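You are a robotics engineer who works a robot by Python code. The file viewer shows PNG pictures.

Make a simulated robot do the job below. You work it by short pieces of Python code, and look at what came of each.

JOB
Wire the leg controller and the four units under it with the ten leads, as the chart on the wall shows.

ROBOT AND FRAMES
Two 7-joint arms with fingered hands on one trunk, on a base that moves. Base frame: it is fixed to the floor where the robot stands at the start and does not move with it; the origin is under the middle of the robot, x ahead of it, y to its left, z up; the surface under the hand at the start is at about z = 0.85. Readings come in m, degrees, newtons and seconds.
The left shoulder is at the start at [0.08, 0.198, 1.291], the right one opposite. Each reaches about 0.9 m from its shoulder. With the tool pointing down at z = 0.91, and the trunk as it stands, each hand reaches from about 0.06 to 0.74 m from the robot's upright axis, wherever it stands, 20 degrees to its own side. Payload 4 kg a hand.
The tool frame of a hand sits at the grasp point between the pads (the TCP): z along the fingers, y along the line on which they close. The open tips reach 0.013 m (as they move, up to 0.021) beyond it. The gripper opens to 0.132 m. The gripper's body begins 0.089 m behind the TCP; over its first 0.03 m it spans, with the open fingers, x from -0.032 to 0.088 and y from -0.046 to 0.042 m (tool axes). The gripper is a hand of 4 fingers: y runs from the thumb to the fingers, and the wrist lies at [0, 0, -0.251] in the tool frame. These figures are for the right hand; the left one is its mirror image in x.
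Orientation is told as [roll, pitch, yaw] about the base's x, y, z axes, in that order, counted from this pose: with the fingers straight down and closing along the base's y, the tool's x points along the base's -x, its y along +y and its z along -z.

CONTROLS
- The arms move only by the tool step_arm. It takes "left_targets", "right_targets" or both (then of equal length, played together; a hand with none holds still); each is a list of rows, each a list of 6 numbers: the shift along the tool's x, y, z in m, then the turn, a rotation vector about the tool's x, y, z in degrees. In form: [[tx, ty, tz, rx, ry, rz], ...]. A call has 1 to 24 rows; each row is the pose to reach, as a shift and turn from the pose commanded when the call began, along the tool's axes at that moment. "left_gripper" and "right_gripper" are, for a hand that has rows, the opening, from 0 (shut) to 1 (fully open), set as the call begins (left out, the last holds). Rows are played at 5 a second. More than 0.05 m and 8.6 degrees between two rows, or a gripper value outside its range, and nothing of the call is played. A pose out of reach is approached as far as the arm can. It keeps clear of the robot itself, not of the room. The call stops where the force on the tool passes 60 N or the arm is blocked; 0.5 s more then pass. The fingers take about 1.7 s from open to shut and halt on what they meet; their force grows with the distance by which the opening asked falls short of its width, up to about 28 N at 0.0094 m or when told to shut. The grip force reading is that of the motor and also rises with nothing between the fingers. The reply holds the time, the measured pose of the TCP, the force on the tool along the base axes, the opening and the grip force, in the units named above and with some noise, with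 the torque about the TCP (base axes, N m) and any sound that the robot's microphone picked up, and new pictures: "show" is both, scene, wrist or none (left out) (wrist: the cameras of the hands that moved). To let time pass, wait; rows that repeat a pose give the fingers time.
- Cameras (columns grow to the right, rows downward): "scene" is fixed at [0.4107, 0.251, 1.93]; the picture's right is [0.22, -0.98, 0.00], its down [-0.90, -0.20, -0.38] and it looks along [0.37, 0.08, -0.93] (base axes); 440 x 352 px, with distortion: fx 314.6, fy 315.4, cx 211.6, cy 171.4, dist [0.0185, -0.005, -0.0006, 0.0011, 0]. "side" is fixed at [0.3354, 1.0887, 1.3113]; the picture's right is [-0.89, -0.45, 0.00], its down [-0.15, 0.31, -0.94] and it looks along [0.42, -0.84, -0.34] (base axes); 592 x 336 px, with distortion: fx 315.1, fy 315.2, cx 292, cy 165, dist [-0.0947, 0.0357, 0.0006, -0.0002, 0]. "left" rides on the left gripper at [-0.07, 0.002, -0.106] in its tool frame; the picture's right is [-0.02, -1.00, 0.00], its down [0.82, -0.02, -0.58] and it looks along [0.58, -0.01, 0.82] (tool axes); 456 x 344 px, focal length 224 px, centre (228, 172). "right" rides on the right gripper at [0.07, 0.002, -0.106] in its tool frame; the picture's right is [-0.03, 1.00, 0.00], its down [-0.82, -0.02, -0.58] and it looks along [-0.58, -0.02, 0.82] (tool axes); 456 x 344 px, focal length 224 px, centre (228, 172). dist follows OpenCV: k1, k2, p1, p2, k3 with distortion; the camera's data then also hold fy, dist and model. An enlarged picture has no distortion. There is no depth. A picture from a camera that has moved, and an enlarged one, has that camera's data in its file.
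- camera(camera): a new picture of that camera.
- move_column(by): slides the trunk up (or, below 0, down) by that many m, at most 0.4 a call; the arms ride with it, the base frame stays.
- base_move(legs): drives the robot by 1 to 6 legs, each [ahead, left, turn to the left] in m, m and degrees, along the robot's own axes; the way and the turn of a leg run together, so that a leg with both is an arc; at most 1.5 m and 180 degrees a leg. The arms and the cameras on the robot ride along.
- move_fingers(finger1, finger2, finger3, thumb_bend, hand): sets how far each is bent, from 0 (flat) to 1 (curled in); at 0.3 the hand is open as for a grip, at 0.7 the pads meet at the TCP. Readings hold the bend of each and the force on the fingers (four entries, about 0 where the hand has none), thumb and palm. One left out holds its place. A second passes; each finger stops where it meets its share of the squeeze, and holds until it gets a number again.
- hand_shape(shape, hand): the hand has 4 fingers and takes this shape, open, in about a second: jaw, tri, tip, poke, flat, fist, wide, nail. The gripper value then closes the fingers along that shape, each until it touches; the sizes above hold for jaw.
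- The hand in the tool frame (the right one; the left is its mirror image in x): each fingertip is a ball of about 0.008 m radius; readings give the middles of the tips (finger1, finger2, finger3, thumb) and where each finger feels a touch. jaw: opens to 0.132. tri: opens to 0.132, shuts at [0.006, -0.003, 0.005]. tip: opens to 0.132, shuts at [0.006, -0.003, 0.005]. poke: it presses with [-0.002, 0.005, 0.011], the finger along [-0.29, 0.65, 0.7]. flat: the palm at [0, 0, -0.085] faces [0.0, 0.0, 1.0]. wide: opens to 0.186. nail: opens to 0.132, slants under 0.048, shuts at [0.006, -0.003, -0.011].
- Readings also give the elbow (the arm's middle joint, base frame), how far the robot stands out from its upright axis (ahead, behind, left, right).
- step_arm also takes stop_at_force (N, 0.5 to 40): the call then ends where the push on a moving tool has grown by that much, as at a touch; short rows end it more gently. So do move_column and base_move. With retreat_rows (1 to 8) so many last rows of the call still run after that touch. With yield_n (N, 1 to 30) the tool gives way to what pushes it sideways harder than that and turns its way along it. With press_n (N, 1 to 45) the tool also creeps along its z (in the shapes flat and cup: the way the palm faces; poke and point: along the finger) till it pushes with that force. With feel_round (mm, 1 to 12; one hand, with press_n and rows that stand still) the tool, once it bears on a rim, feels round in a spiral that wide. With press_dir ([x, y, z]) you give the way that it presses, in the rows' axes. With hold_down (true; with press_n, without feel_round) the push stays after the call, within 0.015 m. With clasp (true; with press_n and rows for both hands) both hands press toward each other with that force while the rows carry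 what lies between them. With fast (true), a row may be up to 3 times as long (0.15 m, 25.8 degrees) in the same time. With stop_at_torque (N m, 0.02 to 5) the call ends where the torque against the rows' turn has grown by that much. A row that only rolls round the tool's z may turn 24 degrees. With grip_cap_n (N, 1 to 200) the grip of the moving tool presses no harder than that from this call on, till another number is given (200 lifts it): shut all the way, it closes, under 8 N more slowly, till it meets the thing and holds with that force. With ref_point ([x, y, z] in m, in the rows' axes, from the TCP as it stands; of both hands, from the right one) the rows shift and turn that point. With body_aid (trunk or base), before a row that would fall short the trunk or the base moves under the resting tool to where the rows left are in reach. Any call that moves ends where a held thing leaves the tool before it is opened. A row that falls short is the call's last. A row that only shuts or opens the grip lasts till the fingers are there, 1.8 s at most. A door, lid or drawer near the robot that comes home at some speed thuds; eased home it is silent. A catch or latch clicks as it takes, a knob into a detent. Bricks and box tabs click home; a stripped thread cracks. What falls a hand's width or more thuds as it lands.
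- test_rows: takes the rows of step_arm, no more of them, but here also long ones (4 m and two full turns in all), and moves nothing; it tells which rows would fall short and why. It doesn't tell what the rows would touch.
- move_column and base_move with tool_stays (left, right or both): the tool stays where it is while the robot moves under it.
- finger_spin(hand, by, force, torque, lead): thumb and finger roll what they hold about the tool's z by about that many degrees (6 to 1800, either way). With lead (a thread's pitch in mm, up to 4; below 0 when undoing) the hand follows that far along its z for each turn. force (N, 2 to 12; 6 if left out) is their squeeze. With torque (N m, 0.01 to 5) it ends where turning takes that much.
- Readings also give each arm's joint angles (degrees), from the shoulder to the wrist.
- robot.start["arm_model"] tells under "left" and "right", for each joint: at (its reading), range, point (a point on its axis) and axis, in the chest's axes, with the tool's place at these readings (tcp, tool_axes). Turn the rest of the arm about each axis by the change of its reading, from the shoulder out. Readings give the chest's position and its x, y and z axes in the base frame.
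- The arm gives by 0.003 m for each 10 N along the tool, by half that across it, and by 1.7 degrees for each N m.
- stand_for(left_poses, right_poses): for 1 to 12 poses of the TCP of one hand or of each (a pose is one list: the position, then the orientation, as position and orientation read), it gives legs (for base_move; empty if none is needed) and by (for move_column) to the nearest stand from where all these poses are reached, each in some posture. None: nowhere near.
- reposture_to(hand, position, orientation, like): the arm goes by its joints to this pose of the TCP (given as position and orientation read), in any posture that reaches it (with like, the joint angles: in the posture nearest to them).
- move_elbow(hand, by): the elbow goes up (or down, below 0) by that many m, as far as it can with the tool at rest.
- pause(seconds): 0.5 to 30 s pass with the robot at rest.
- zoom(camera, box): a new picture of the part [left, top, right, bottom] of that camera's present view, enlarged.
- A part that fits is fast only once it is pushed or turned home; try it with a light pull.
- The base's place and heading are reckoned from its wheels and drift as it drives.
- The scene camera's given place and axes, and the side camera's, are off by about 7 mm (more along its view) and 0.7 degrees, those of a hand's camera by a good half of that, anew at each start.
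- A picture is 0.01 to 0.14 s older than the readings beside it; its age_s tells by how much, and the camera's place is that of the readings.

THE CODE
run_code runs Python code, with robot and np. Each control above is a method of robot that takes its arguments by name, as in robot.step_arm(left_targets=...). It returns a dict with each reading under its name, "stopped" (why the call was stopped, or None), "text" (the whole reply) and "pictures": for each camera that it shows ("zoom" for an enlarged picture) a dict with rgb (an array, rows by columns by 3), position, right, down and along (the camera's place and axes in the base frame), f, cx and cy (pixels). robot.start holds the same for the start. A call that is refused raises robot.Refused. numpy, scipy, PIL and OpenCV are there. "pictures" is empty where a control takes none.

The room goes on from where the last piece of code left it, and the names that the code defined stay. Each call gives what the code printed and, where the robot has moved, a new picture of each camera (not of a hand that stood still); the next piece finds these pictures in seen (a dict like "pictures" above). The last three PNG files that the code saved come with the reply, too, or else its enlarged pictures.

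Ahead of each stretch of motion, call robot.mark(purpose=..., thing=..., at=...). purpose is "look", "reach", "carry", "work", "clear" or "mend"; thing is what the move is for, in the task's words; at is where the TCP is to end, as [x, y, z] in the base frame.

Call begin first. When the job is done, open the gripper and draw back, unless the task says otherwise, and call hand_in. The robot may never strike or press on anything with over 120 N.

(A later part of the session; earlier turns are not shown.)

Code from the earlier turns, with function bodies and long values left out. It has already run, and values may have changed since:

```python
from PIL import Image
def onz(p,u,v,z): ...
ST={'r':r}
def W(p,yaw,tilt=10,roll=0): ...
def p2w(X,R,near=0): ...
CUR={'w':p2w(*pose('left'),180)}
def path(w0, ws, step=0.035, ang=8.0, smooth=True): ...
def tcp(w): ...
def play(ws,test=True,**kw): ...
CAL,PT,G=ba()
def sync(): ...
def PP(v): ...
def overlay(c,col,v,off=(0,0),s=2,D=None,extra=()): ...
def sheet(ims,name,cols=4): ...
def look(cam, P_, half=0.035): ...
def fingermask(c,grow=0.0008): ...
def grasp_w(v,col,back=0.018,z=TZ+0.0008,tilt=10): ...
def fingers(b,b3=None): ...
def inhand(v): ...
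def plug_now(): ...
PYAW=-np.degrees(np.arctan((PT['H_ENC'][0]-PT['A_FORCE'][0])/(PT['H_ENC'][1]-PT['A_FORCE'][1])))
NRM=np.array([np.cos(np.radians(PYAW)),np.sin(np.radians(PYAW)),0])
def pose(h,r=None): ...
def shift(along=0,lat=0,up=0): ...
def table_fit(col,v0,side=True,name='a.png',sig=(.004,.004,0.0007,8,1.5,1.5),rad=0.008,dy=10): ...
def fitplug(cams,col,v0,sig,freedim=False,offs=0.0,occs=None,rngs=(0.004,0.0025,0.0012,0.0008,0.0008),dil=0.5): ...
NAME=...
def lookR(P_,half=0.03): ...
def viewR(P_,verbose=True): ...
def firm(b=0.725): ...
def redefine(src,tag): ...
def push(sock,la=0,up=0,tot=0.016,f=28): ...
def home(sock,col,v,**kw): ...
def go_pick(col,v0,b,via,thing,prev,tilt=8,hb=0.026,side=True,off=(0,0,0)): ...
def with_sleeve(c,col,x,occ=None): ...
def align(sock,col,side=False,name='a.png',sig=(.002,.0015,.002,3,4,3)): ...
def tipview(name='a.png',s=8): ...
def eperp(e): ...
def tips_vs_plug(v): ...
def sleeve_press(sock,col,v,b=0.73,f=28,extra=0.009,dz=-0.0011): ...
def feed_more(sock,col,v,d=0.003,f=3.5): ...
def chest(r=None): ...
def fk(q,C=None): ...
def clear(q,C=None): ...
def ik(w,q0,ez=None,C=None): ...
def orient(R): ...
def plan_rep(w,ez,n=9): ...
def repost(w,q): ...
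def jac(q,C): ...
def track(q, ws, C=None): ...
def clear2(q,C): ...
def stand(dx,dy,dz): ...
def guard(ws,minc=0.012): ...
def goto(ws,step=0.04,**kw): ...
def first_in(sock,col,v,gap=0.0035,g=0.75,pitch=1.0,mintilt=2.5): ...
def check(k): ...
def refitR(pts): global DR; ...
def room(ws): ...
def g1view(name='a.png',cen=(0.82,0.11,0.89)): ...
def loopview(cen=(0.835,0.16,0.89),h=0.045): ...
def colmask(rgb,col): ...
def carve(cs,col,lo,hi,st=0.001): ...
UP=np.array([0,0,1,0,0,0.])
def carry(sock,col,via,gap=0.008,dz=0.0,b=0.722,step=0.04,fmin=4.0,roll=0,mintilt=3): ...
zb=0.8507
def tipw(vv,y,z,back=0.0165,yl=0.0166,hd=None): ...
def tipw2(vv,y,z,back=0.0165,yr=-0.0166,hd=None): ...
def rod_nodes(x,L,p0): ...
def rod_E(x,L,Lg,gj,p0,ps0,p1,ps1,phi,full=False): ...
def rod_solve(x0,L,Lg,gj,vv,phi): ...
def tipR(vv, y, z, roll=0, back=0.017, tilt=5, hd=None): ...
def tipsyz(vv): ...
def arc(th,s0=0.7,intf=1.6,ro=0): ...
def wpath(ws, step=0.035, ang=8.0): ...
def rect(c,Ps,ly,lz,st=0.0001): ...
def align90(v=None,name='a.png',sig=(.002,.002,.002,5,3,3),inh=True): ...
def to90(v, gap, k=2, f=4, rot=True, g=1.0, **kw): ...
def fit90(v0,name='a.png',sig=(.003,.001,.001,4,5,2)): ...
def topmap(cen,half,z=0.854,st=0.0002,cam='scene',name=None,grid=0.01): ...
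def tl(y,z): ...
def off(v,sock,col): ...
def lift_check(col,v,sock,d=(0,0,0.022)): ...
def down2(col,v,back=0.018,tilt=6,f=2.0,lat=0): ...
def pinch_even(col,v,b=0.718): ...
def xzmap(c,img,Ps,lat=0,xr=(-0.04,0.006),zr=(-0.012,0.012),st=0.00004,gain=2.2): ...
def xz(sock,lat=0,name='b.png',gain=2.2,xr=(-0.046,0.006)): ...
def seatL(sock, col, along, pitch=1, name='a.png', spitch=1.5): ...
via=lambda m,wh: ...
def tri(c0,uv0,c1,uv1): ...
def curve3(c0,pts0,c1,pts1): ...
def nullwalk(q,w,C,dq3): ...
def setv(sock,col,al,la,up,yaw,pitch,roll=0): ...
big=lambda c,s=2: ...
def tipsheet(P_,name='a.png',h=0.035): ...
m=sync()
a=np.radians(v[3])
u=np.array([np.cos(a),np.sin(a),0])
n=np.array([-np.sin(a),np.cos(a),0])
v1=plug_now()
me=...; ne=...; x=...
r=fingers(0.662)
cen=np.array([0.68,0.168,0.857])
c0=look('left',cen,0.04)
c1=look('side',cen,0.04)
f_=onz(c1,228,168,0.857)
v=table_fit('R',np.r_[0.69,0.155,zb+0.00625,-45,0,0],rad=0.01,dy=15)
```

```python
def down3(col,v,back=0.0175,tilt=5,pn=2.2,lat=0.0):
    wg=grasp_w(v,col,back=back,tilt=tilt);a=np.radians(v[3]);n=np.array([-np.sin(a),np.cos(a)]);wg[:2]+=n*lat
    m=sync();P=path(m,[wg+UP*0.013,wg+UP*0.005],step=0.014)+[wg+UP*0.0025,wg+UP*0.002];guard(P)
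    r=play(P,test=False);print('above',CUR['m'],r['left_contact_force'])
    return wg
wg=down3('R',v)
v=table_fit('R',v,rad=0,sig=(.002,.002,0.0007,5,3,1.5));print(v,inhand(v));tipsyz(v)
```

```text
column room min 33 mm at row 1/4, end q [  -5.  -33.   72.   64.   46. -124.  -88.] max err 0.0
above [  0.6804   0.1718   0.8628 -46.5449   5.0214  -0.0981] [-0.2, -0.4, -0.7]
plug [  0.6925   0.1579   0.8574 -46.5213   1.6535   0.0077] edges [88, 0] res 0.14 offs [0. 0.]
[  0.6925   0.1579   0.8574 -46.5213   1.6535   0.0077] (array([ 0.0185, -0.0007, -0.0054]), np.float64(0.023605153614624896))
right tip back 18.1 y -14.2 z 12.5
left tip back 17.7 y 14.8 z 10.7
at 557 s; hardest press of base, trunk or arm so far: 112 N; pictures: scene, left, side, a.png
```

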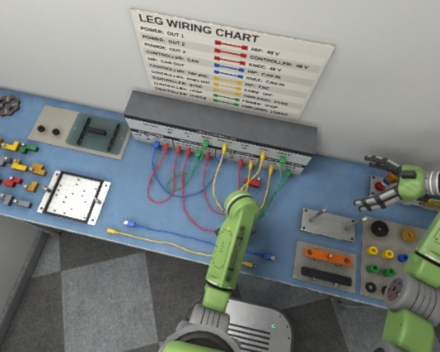

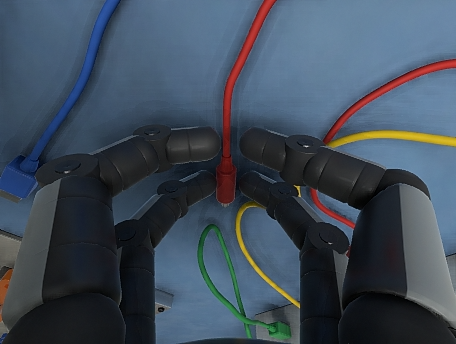

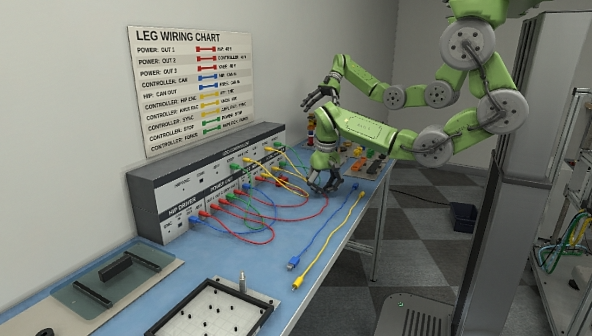

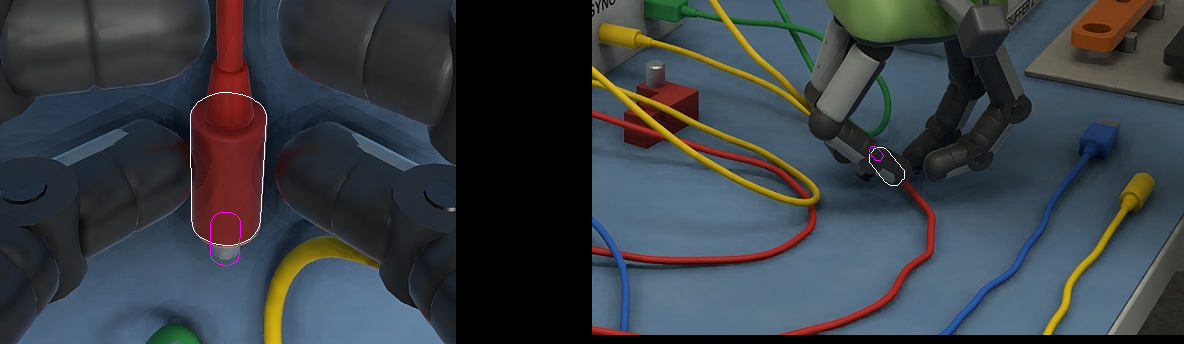

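```python
w0=CUR['w'].copy();a=np.radians(v[3]);u=np.array([np.cos(a),np.sin(a),0]);n=np.array([-np.sin(a),np.cos(a),0])
w1=w0+np.r_[u*0.0003-n*0.0005+[0,0,-0.002],0,0,0]
r=play([w1,w1,w1],test=False,press_n=2.0);print(r['left_contact_force'],r.get('left_mean force'),r['left_finger forces'],r.get('left_touch'),CUR['m']);sync()
v=table_fit('R',v,rad=0,sig=(.002,.002,0.0007,5,3,1.5));print(v,inhand(v));tipsyz(v)
```

```text
[0.8, 0.7, 0.8] [-0.96, 0.07, 0.41] [0.1, 0.0, 1.0, 0.0, 0.1, 0.0] [None, None, [0.0136, -0.0124, 0.0157], None] [  0.6798   0.1704   0.859  -46.5878   5.0316  -0.1829]
plug [  0.6913   0.1584   0.8574 -46.552    1.2807   0.0329] edges [74, 8] res 0.14 offs [ 0.1 -0.7]
[  0.6913   0.1584   0.8574 -46.552    1.2807   0.0329] (array([ 0.0166,  0.0001, -0.0016]), np.float64(0.0358429257908881))
right tip back 16.2 y -15.0 z 8.7
left tip back 16.6 y 13.2 z 8.1
at 557 s; hardest press of base, trunk or arm so far: 112 N; pictures: scene, left, side, a.png
```

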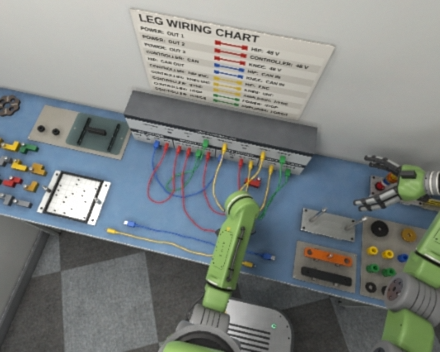

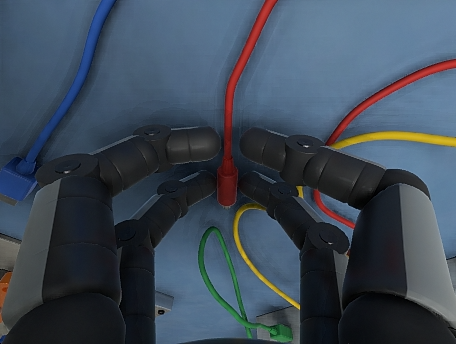

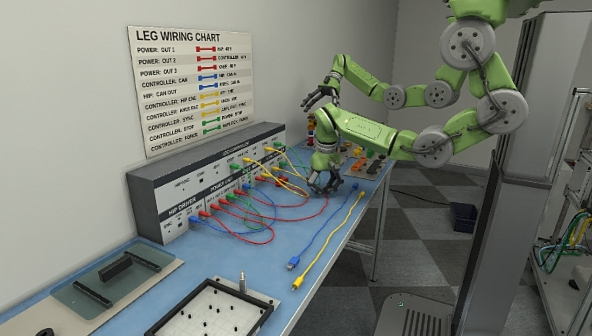

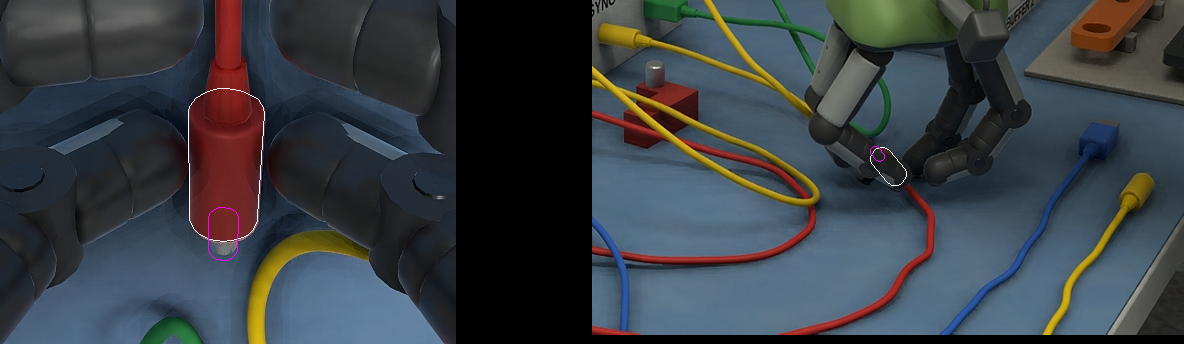

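```python
v,ok=pinch_even('R',v,0.72);print(ok,ST['r']['left_bend']);tipsyz(v)
```

```text
pinch [0.1, 6.9, 6.1, 0.0, 0.0, 0.1] [[0.0177, 0.0122, 0.0058], [0.0178, -0.0121, 0.0068]] [-0.4, -0.9, 3.1]
plug [  0.6913   0.1586   0.8576 -46.5116   1.2626  -0.2324] edges [53, 4] res 0.18 offs [ 0.1 -0.5]
inhand (array([ 0.0165,  0.0007, -0.0018]), np.float64(0.1012395768384522))
[None, [0.017, 0.0062, 0.0073], [0.0186, -0.006, 0.007], None]
True [0.73, 0.68, 0.68, 0.55]
right tip back 16.7 y -12.9 z 7.9
left tip back 16.5 y 11.4 z 6.9
at 558 s; hardest press of base, trunk or arm so far: 112 N; pictures: scene, side, b.png
```

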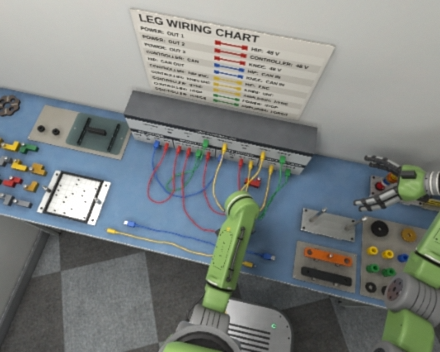

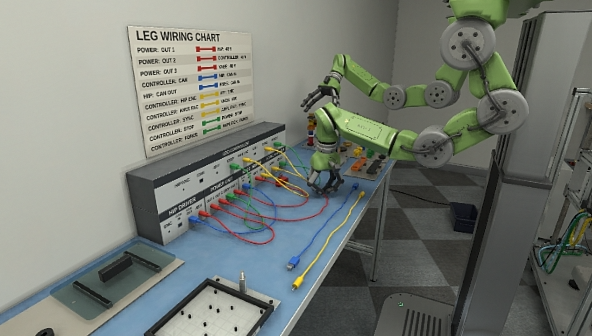

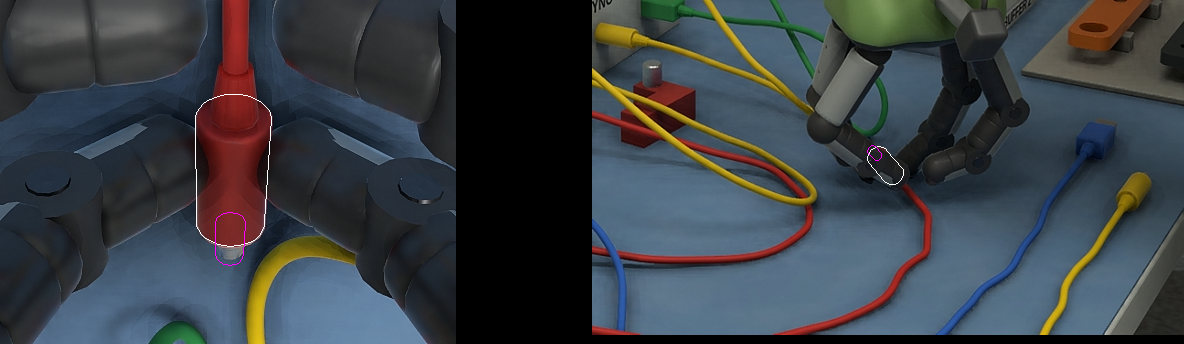

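```python
r=lift_check('R',v,'C_48',d=(0.006,0.006,0.026))
if not r['stopped'] and min(r['left_finger forces'][1:3])>4:
    v=carry('C_48','R',lambda wt:[W([0.722,0.225,0.925],-38,5),W([0.75,0.33,0.96],-15,5),W([0.79,0.412,0.973],-2,5),wt+shift(-0.035,0,0.001)],gap=0.008,step=0.033,fmin=0,mintilt=5)
    print(ST['r']['left_joint angles']);xz('C_48',xr=(-0.056,0.006))
```

```text
column room min 32 mm at row 2/2, end q [  -4.  -33.   76.   63.   50. -128.  -86.] max err 0.0
lifted [-0.1, 0.7, -0.4] [5.6, 5.8] [[0.0178, 0.0106, 0.0065], [0.0178, -0.0121, 0.0068]] [None, [0.0179, 0.0057, 0.0079], [0.0181, -0.0063, 0.0076], None]
column room min 25 mm at row 2/11, end q [  19.   30.   51.   23.   44. -123.  -68.] max err 0.1
arrived [-0.4, 0.5, 0.0] [0.1, 5.5, 5.5, 0.1, 0.1, 0.0] [[0.0178, 0.0106, 0.0065], [0.0178, -0.0121, 0.0068]] [None, [0.0171, 0.0058, 0.0082], [0.0183, -0.0057, 0.0074], None] [ 0.8741  0.4192  0.9735 -1.0003  5.0796  0.    ]
selfloc [-0.84, ('sock', np.float64(-0.75))] area 1.11 e mm [ 0.1  0.9 -0.9]
sleeve 0.4 mm -> pitch 4.3
angles [-0.1  4.3 -0.2] moved in hand [ 1.1 -0.2  0. ] [0.8 4.4 0. ] [47, 23] 0.4 offs [-0.2 -3.2 -0.   0. ] [-0.92  0.02]
TIP from socket mm: along -4.3 lateral -0.2 up 1.1
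[19.4, 29.0, 52.5, 22.2, 44.5, -122.6, -68.0]
at 563 s; hardest press of base, trunk or arm so far: 112 N; pictures: scene, left, side, a.png, b.png
```

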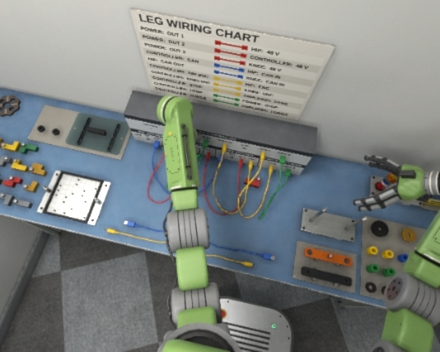

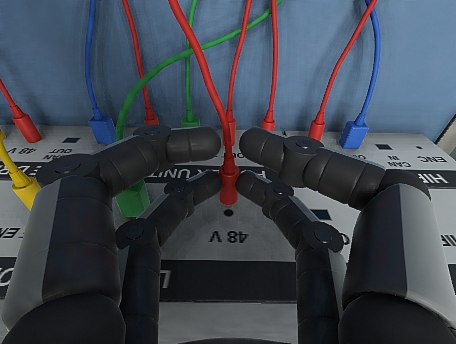

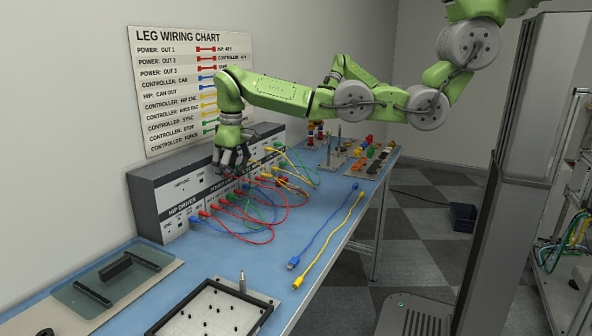

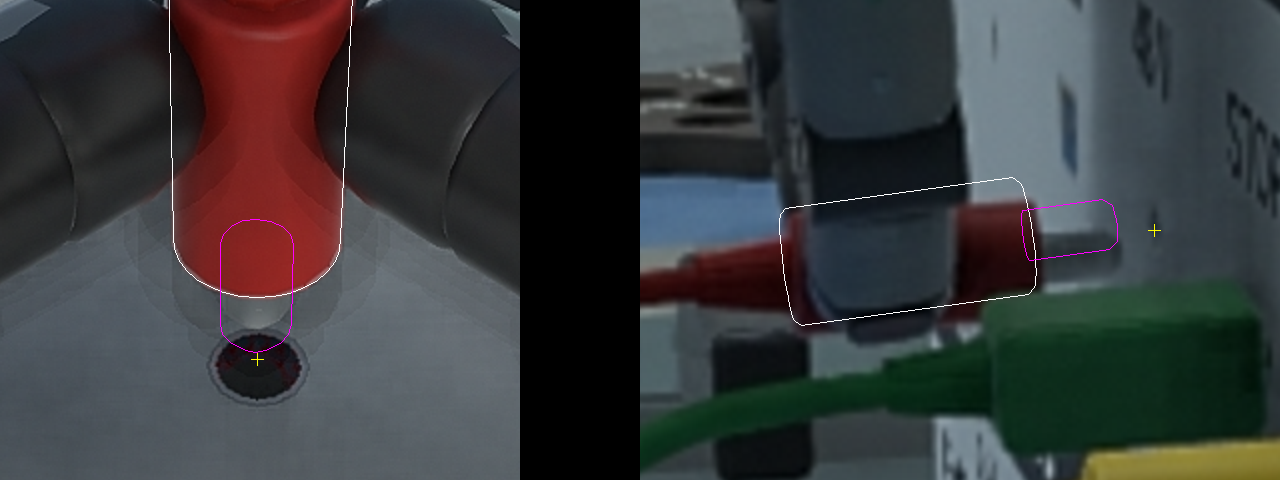

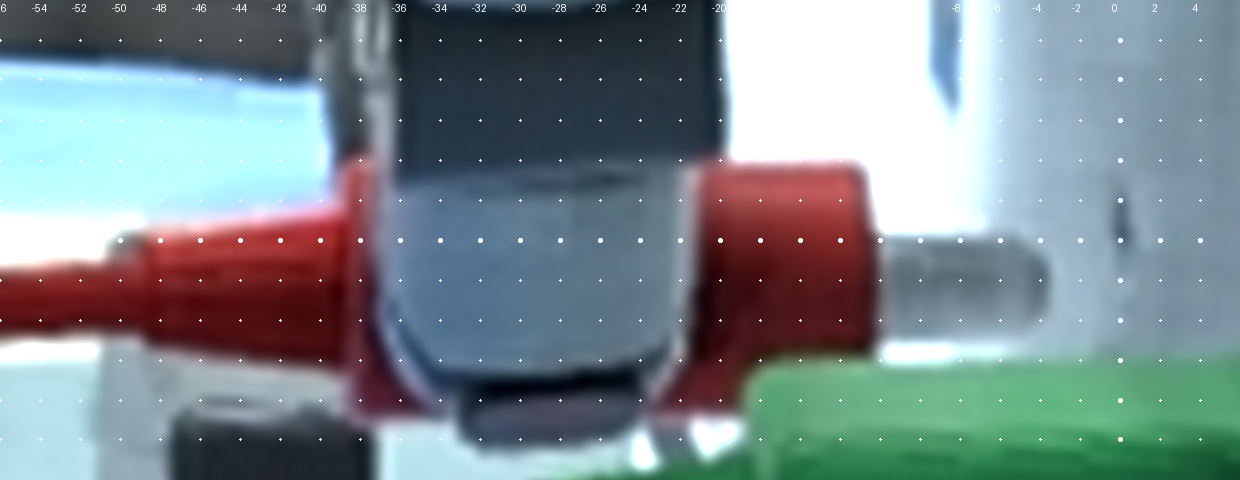

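```python
w0=CUR['w'].copy();m=p2w(*pose('left'),0);print('measured - commanded',((m-w0)[:3]*1e3).round(1))
tgt=m+shift(0.0015,0.0001,0.0022)
robot.mark(purpose='work',thing='plug into '+NAME['C_48'],at=tcp(m+shift(0.007,0,0.0023)))
r=play([w0+(tgt-w0)*0.7,tgt],test=False,stop_at_force=2.0);print(r['left_contact_force'],r['left_finger forces'][1:3],((CUR['m']-m)[:3]*1e3).round(1))
xz('C_48',xr=(-0.056,0.006));c0=look('left',PT['C_48']-NRM*0.012,0.026);Image.fromarray(c0['rgb']).save('a.png')
```

```text
measured - commanded [ 2.7  0.6 -0.5]
[-0.9, -0.6, -0.1] [5.6, 5.6] [2.4 1.5 1.3]
at 564 s; hardest press of base, trunk or arm so far: 112 N; pictures: scene, side, b.png, a.png
```

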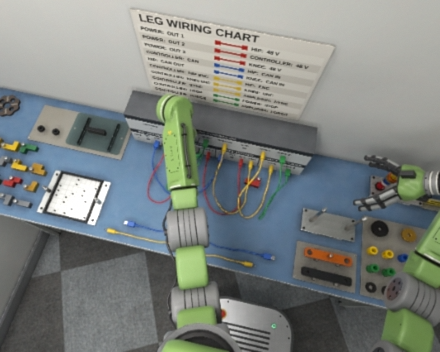

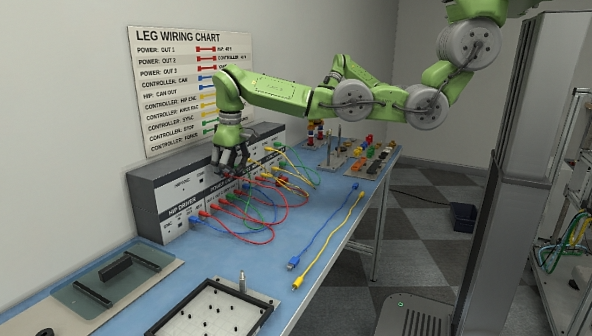

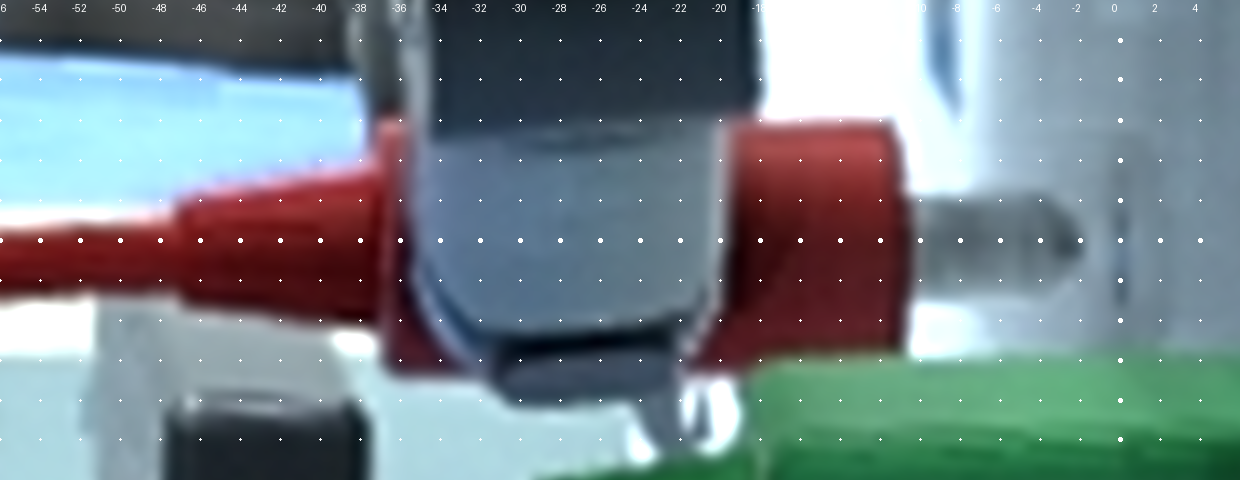

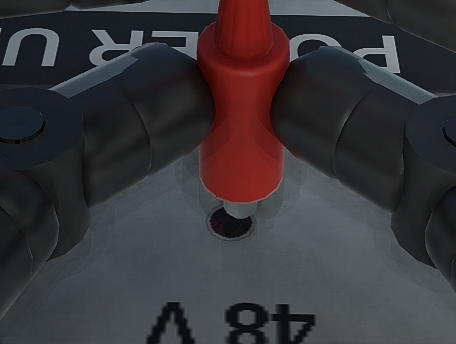

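```python
w0=CUR['w'].copy();m=p2w(*pose('left'),0);print('measured - commanded',((m-w0)[:3]*1e3).round(1))
r=play([w0+shift(d,-0.0003,0.0001) for d in (0.001,0.0025,0.004,0.0052,0.006,0.0066)],test=False,stop_at_force=2.0);print(r['left_contact_force'],r['left_finger forces'][1:3],r.get('left_touch'),((CUR['m']-m)[:3]*1e3).round(1))
xz('C_48',xr=(-0.056,0.006));c0=look('left',PT['C_48']-NRM*0.012,0.026);Image.fromarray(c0['rgb']).save('a.png')
```

```text
measured - commanded [ 0.9  1.4 -0.9]
STOPPED stopped in row 6 (left hand): the force on the tool changed by as much as was asked; the commanded pose now lies on the row's line, as far along as the tool got
[0.6, 0.5, 0.2] [5.7, 5.6] [None, [0.0176, 0.0056, 0.0076], [0.0185, -0.0057, 0.0068], None] [ 4.4 -1.5  2. ]
at 565 s; hardest press of base, trunk or arm so far: 112 N; pictures: scene, left, side, b.png, a.png
```

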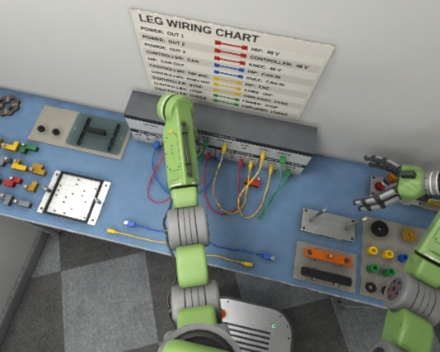

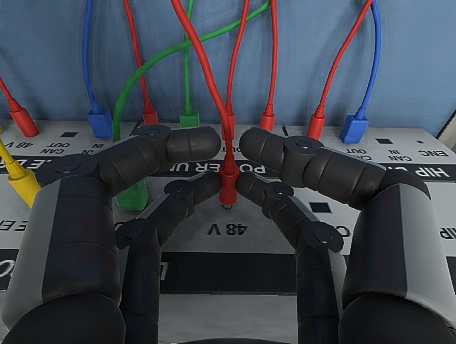

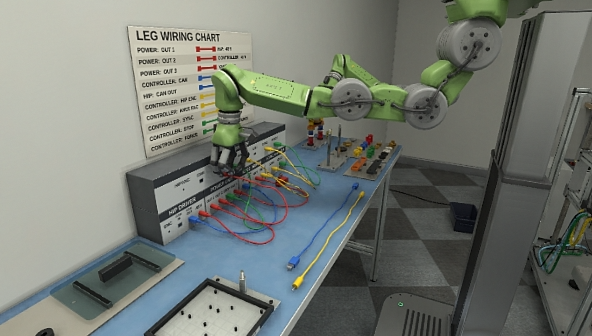

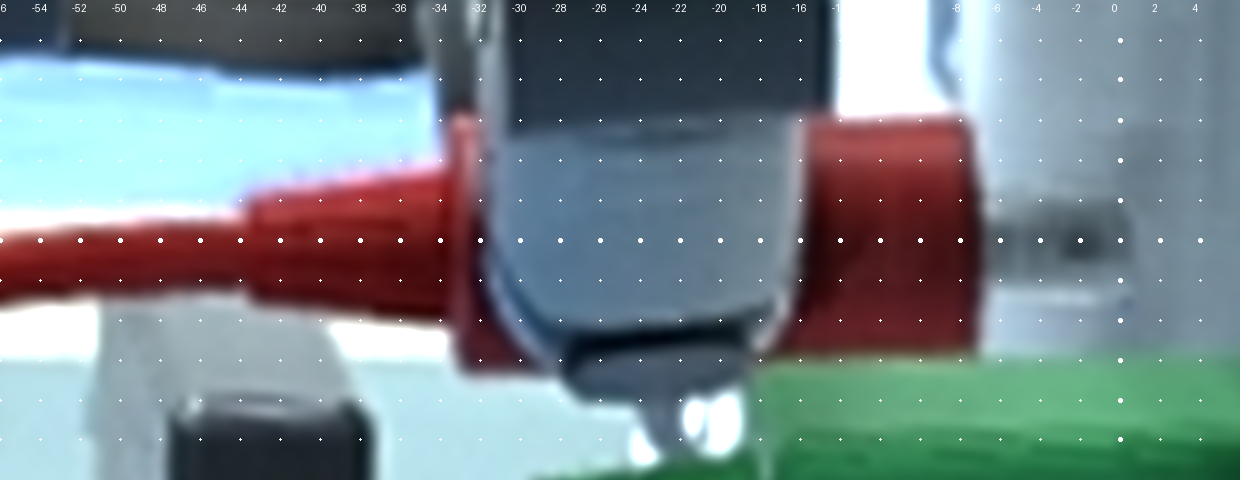

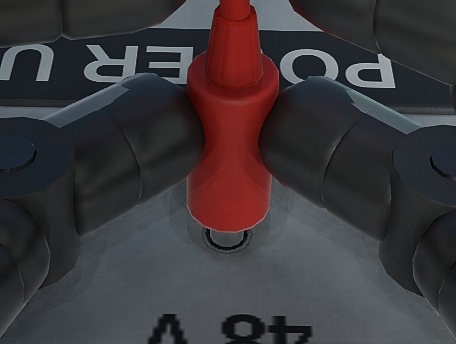

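```python
w0=CUR['w'].copy();m=p2w(*pose('left'),0)
r=play([w0+shift(d,0,0.0001) for d in (0.0007,0.0013,0.0017)],test=False);print(r['left_contact_force'],r['left_finger forces'][1:3],r.get('left_touch'),((CUR['m']-m)[:3]*1e3).round(1))
xz('C_48',xr=(-0.056,0.006))
```

```text
[-3.7, 0.6, 0.8] [5.8, 5.6] [None, [0.0173, 0.0058, 0.0083], [0.0178, -0.006, 0.0072], None] [ 0.2  0.5 -1.7]
at 566 s; hardest press of base, trunk or arm so far: 112 N; pictures: scene, side, b.png
```

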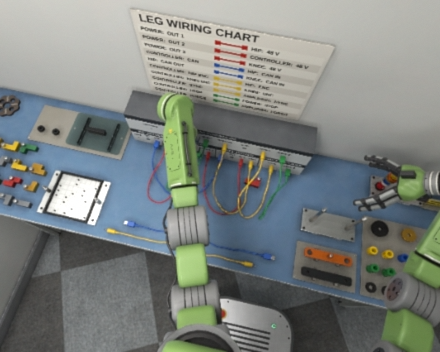

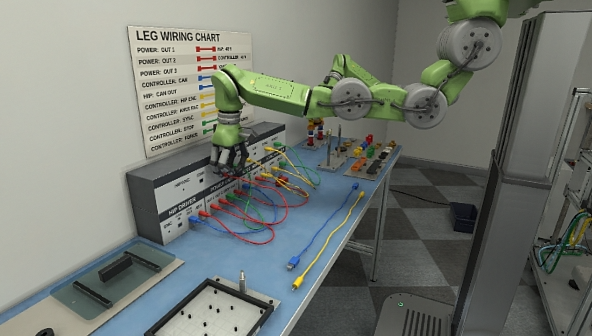

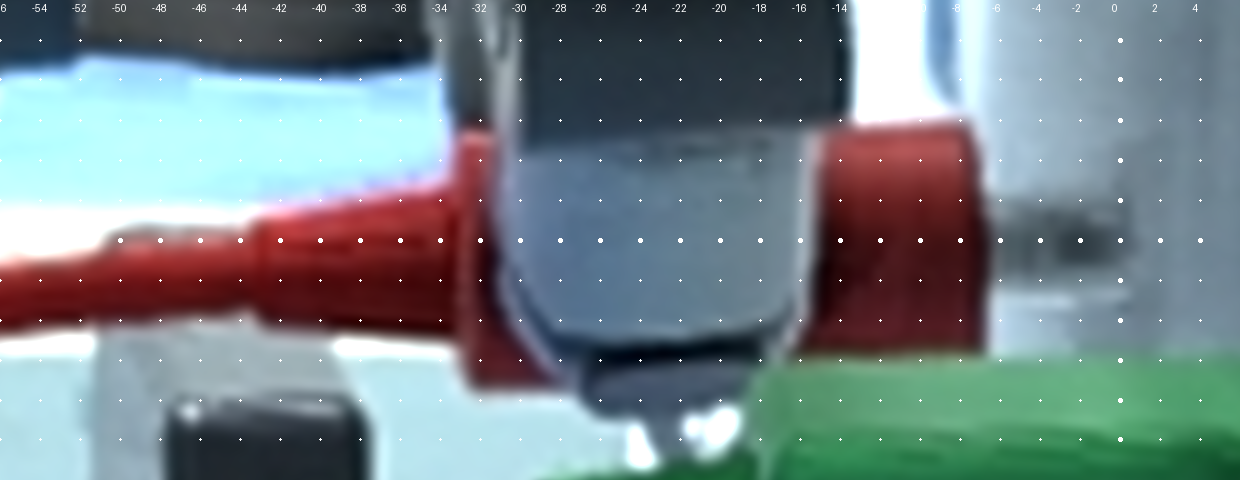

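```python
w0=CUR['w'].copy();m=p2w(*pose('left'),0);print('measured - commanded',((m-w0)[:3]*1e3).round(1))
robot.mark(purpose='work',thing='light pull on plug in '+NAME['C_48'],at=tcp(m+shift(-0.0005)))
r=play([w0+shift(d,0,0.0005) for d in (-0.001,-0.0018,-0.0022,-0.0022,-0.0022)],test=False);print(r['left_contact_force'],r.get('left_mean force'),r['left_finger forces'][1:3],r.get('left_touch'),((CUR['m']-m)[:3]*1e3).round(1))
xz('C_48',xr=(-0.056,0.006))
```

```text
measured - commanded [-1.5  0.6 -1.8]
[0.8, -0.1, 0.2] [-0.88, -0.31, -0.12] [5.7, 5.7] [None, [0.0179, 0.0057, 0.0089], [0.018, -0.0066, 0.007], None] [-0.4 -0.4  0.9]
at 567 s; hardest press of base, trunk or arm so far: 112 N; pictures: scene, side, b.png
```

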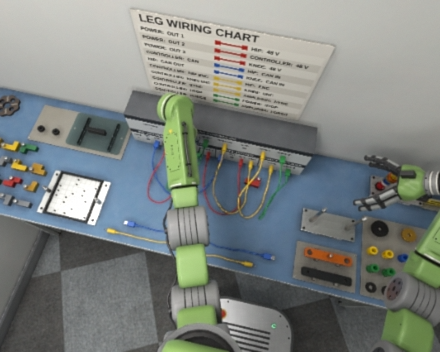

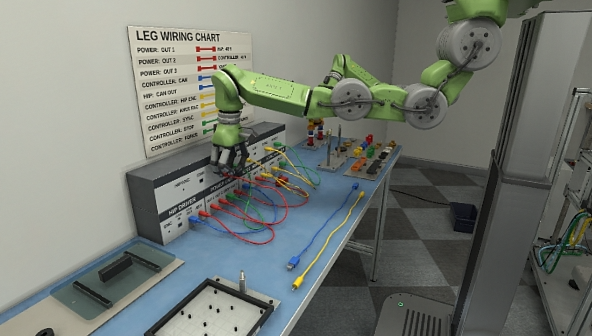

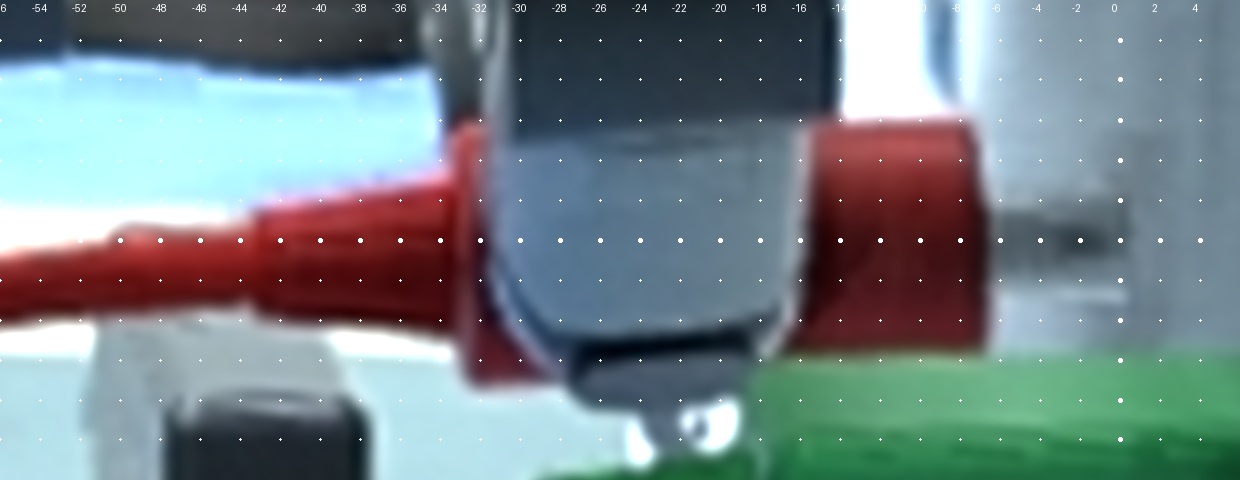

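```python
w0=CUR['w'].copy();m=p2w(*pose('left'),0)
r=play([w0+shift(d,0,0) for d in (-0.0009,-0.0009,-0.0009,-0.0009)],test=False);print(r['left_contact_force'],r.get('left_mean force'),r['left_finger forces'][1:3],r.get('left_touch'),((CUR['m']-m)[:3]*1e3).round(1))
xz('C_48',xr=(-0.056,0.006));c0=look('left',PT['C_48']-NRM*0.012,0.026);Image.fromarray(c0['rgb']).save('a.png')
```

```text
[0.6, -0.2, -0.4] [0.69, -0.57, 0.18] [5.8, 5.3] [None, [0.0185, 0.0066, 0.0077], [0.018, -0.0059, 0.0071], None] [-0.6  1.2  0.1]
at 568 s; hardest press of base, trunk or arm so far: 112 N; pictures: scene, side, b.png, a.png
```

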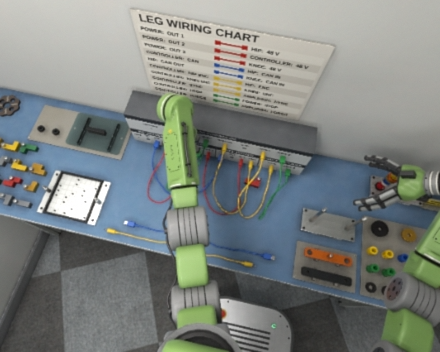

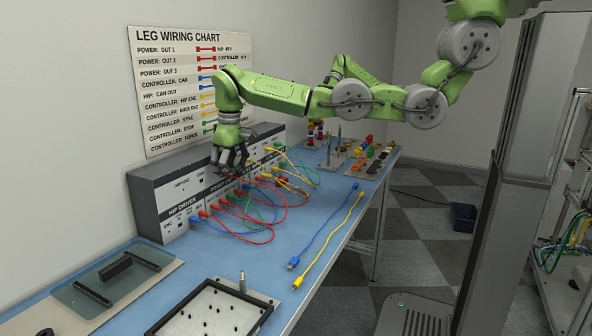

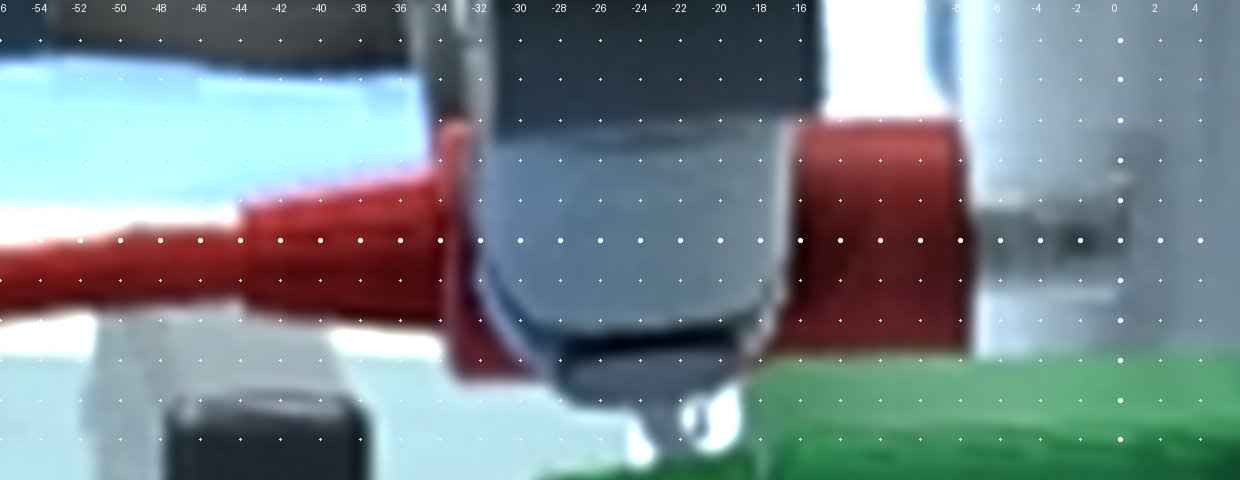

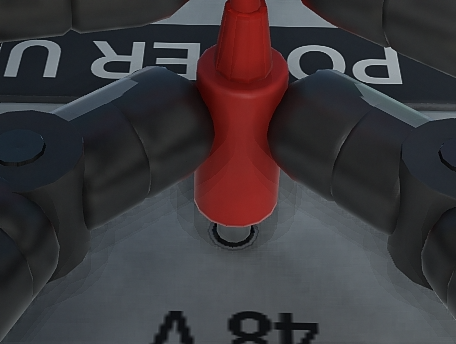

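```python
w0=CUR['w'].copy();m=p2w(*pose('left'),0);print('measured - commanded',((m-w0)[:3]*1e3).round(1))
robot.mark(purpose='work',thing='plug into '+NAME['C_48'],at=tcp(m+shift(0.002)))
D=[(1.0,-0.3,0),(2.0,-0.5,-0.3),(2.7,-0.6,-0.6),(3.2,-0.6,-1.0),(3.6,-0.6,-1.4),(4.0,-0.6,-1.7),(4.3,-0.6,-1.9),(4.5,-0.6,-2.0)]
r=play([w0+shift(*(np.array(d)*1e-3)) for d in D],test=False,stop_at_force=4.7);print(r['left_contact_force'],r['left_finger forces'][1:3],r.get('left_touch'),((CUR['m']-m)[:3]*1e3).round(1))
xz('C_48',xr=(-0.056,0.006));c0=look('left',PT['C_48']-NRM*0.012,0.026);Image.fromarray(c0['rgb']).save('a.png')
```

```text
measured - commanded [ 0.6  1.3 -1.3]
[-4.8, -0.6, 0.5] [5.7, 5.8] [None, [0.0186, 0.0065, 0.008], [0.0185, -0.0063, 0.0066], None] [ 0.9 -1.4 -2.1]
at 570 s; hardest press of base, trunk or arm so far: 112 N; pictures: scene, side, b.png, a.png
```

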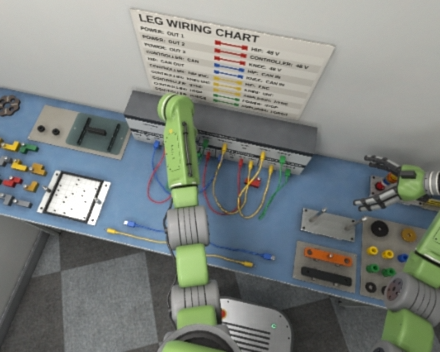

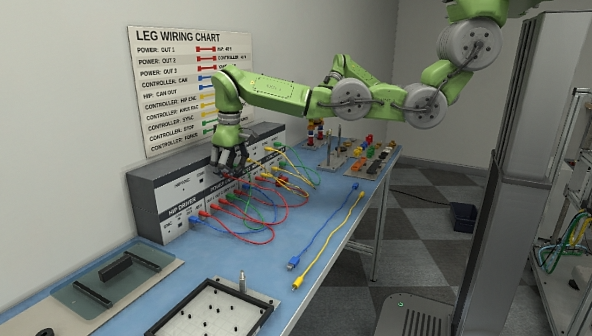

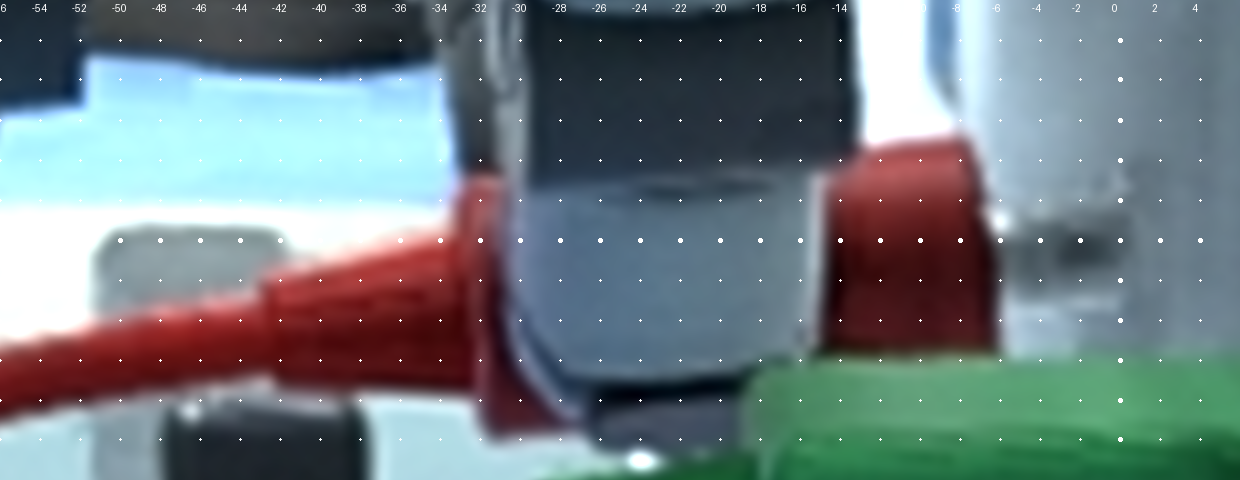

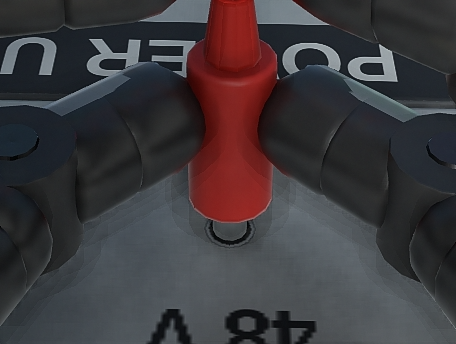

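```python
w0=CUR['w'].copy();m=p2w(*pose('left'),0);print('measured - commanded',((m-w0)[:3]*1e3).round(1))
D=[(0.0,0,0.8),(0.1,0,1.6),(0.3,0,2.4),(0.4,0,2.9)]
r=play([w0+shift(*(np.array(d)*1e-3)) for d in D],test=False);print(r['left_contact_force'],r['left_finger forces'][1:3],r.get('left_touch'),((CUR['m']-m)[:3]*1e3).round(1))
xz('C_48',xr=(-0.056,0.006));c0=look('left',PT['C_48']-NRM*0.012,0.026);Image.fromarray(c0['rgb']).save('a.png')
```

```text
measured - commanded [-2.9  0.6 -1.4]
[-5.0, 0.3, 0.2] [6.0, 5.6] [None, [0.0173, 0.0055, 0.0077], [0.0178, -0.006, 0.0075], None] [ 1.1 -0.3  1.2]
at 571 s; hardest press of base, trunk or arm so far: 112 N; pictures: scene, side, b.png, a.png
```

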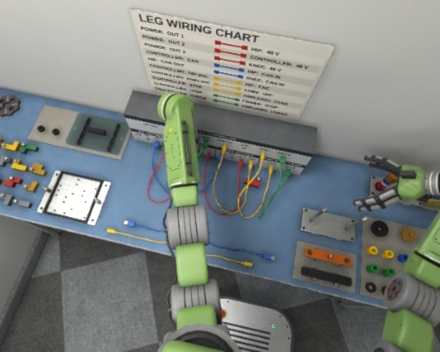

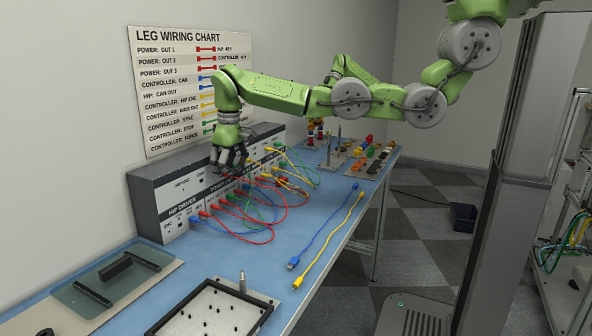

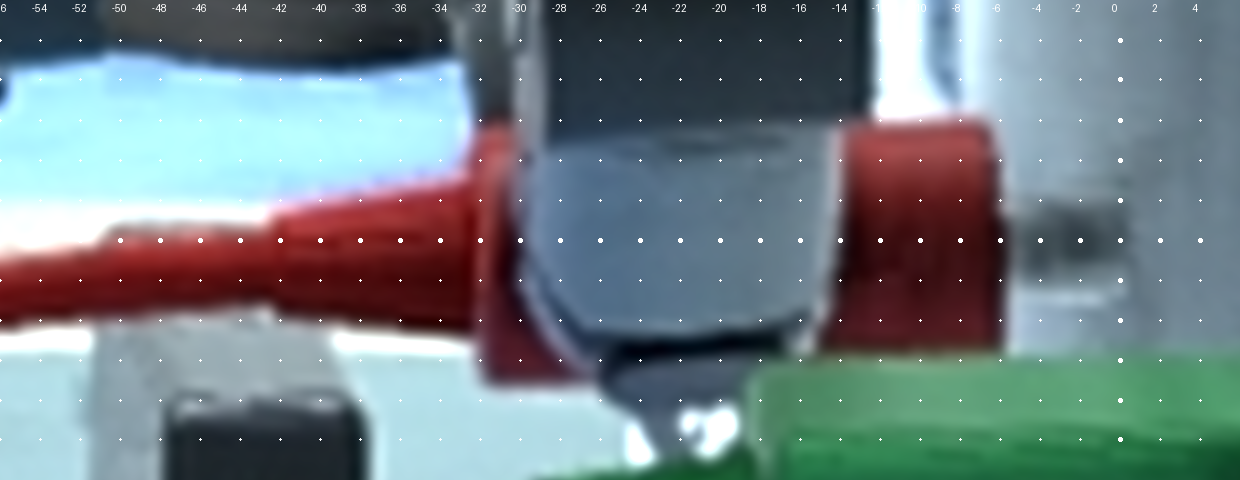

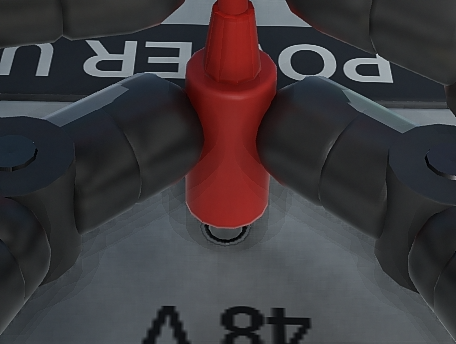

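```python
w0=CUR['w'].copy();m=p2w(*pose('left'),0)
robot.mark(purpose='work',thing='press plug home in '+NAME['C_48'],at=tcp(W(PT['C_48']-NRM*0.033,PYAW,5)))
r=play([w0+shift(-0.0012,0,-0.0005),w0+shift(-0.002,0,-0.001)],test=False);print(r['left_contact_force'],r['left_finger forces'][1:3],((CUR['m']-m)[:3]*1e3).round(1),r['stopped'])
xz('C_48',xr=(-0.056,0.006),name='a.png')
```

```text
[-0.7, -0.6, -1.1] [5.6, 5.7] [-1.7  0.7  0.4] None
at 572 s; hardest press of base, trunk or arm so far: 112 N; pictures: scene, side, a.png
```

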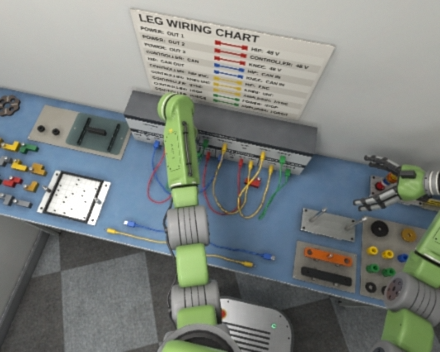

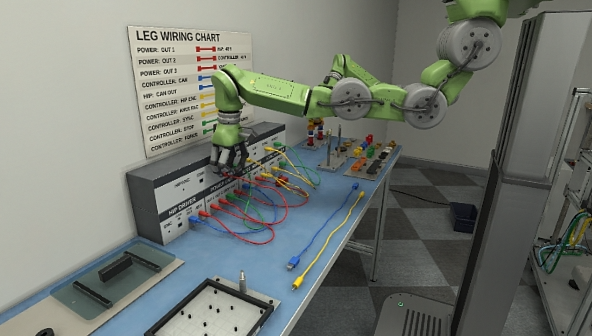

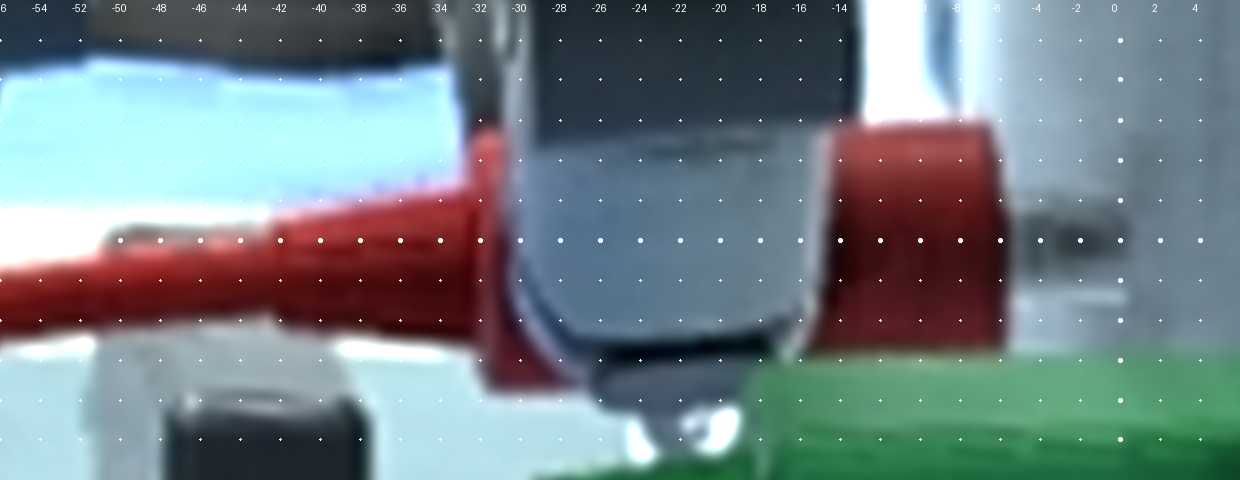

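```python
r=fingers(0.655);print(r['left_fingertips'][1:3],r['left_contact_force'])
def xz2(sock,name='b.png',xr=(-0.056,0.006),zr=(-0.022,0.012),lat=0,gain=2.2):
    Ps=PT[sock];c1=viewR(Ps,False);acc=np.mean([lookR(Ps)['rgb'].astype(float) for _ in range(4)],0);xzmap(c1,acc,Ps,lat,xr=xr,zr=zr,st=0.00005,gain=gain).save(name)
xz2('C_48');c0=look('left',PT['C_48']-NRM*0.012,0.03);c1=look('side',PT['C_48']-NRM*0.02,0.03);sheet([Image.fromarray(c['rgb']) for c in (c0,c1)],'a.png')
```

```text
[[0.0175, 0.018, 0.0053], [0.0179, -0.017, 0.0051]] [-0.1, 0.7, 0.6]
at 573 s; hardest press of base, trunk or arm so far: 112 N; pictures: scene, side, b.png, a.png
```

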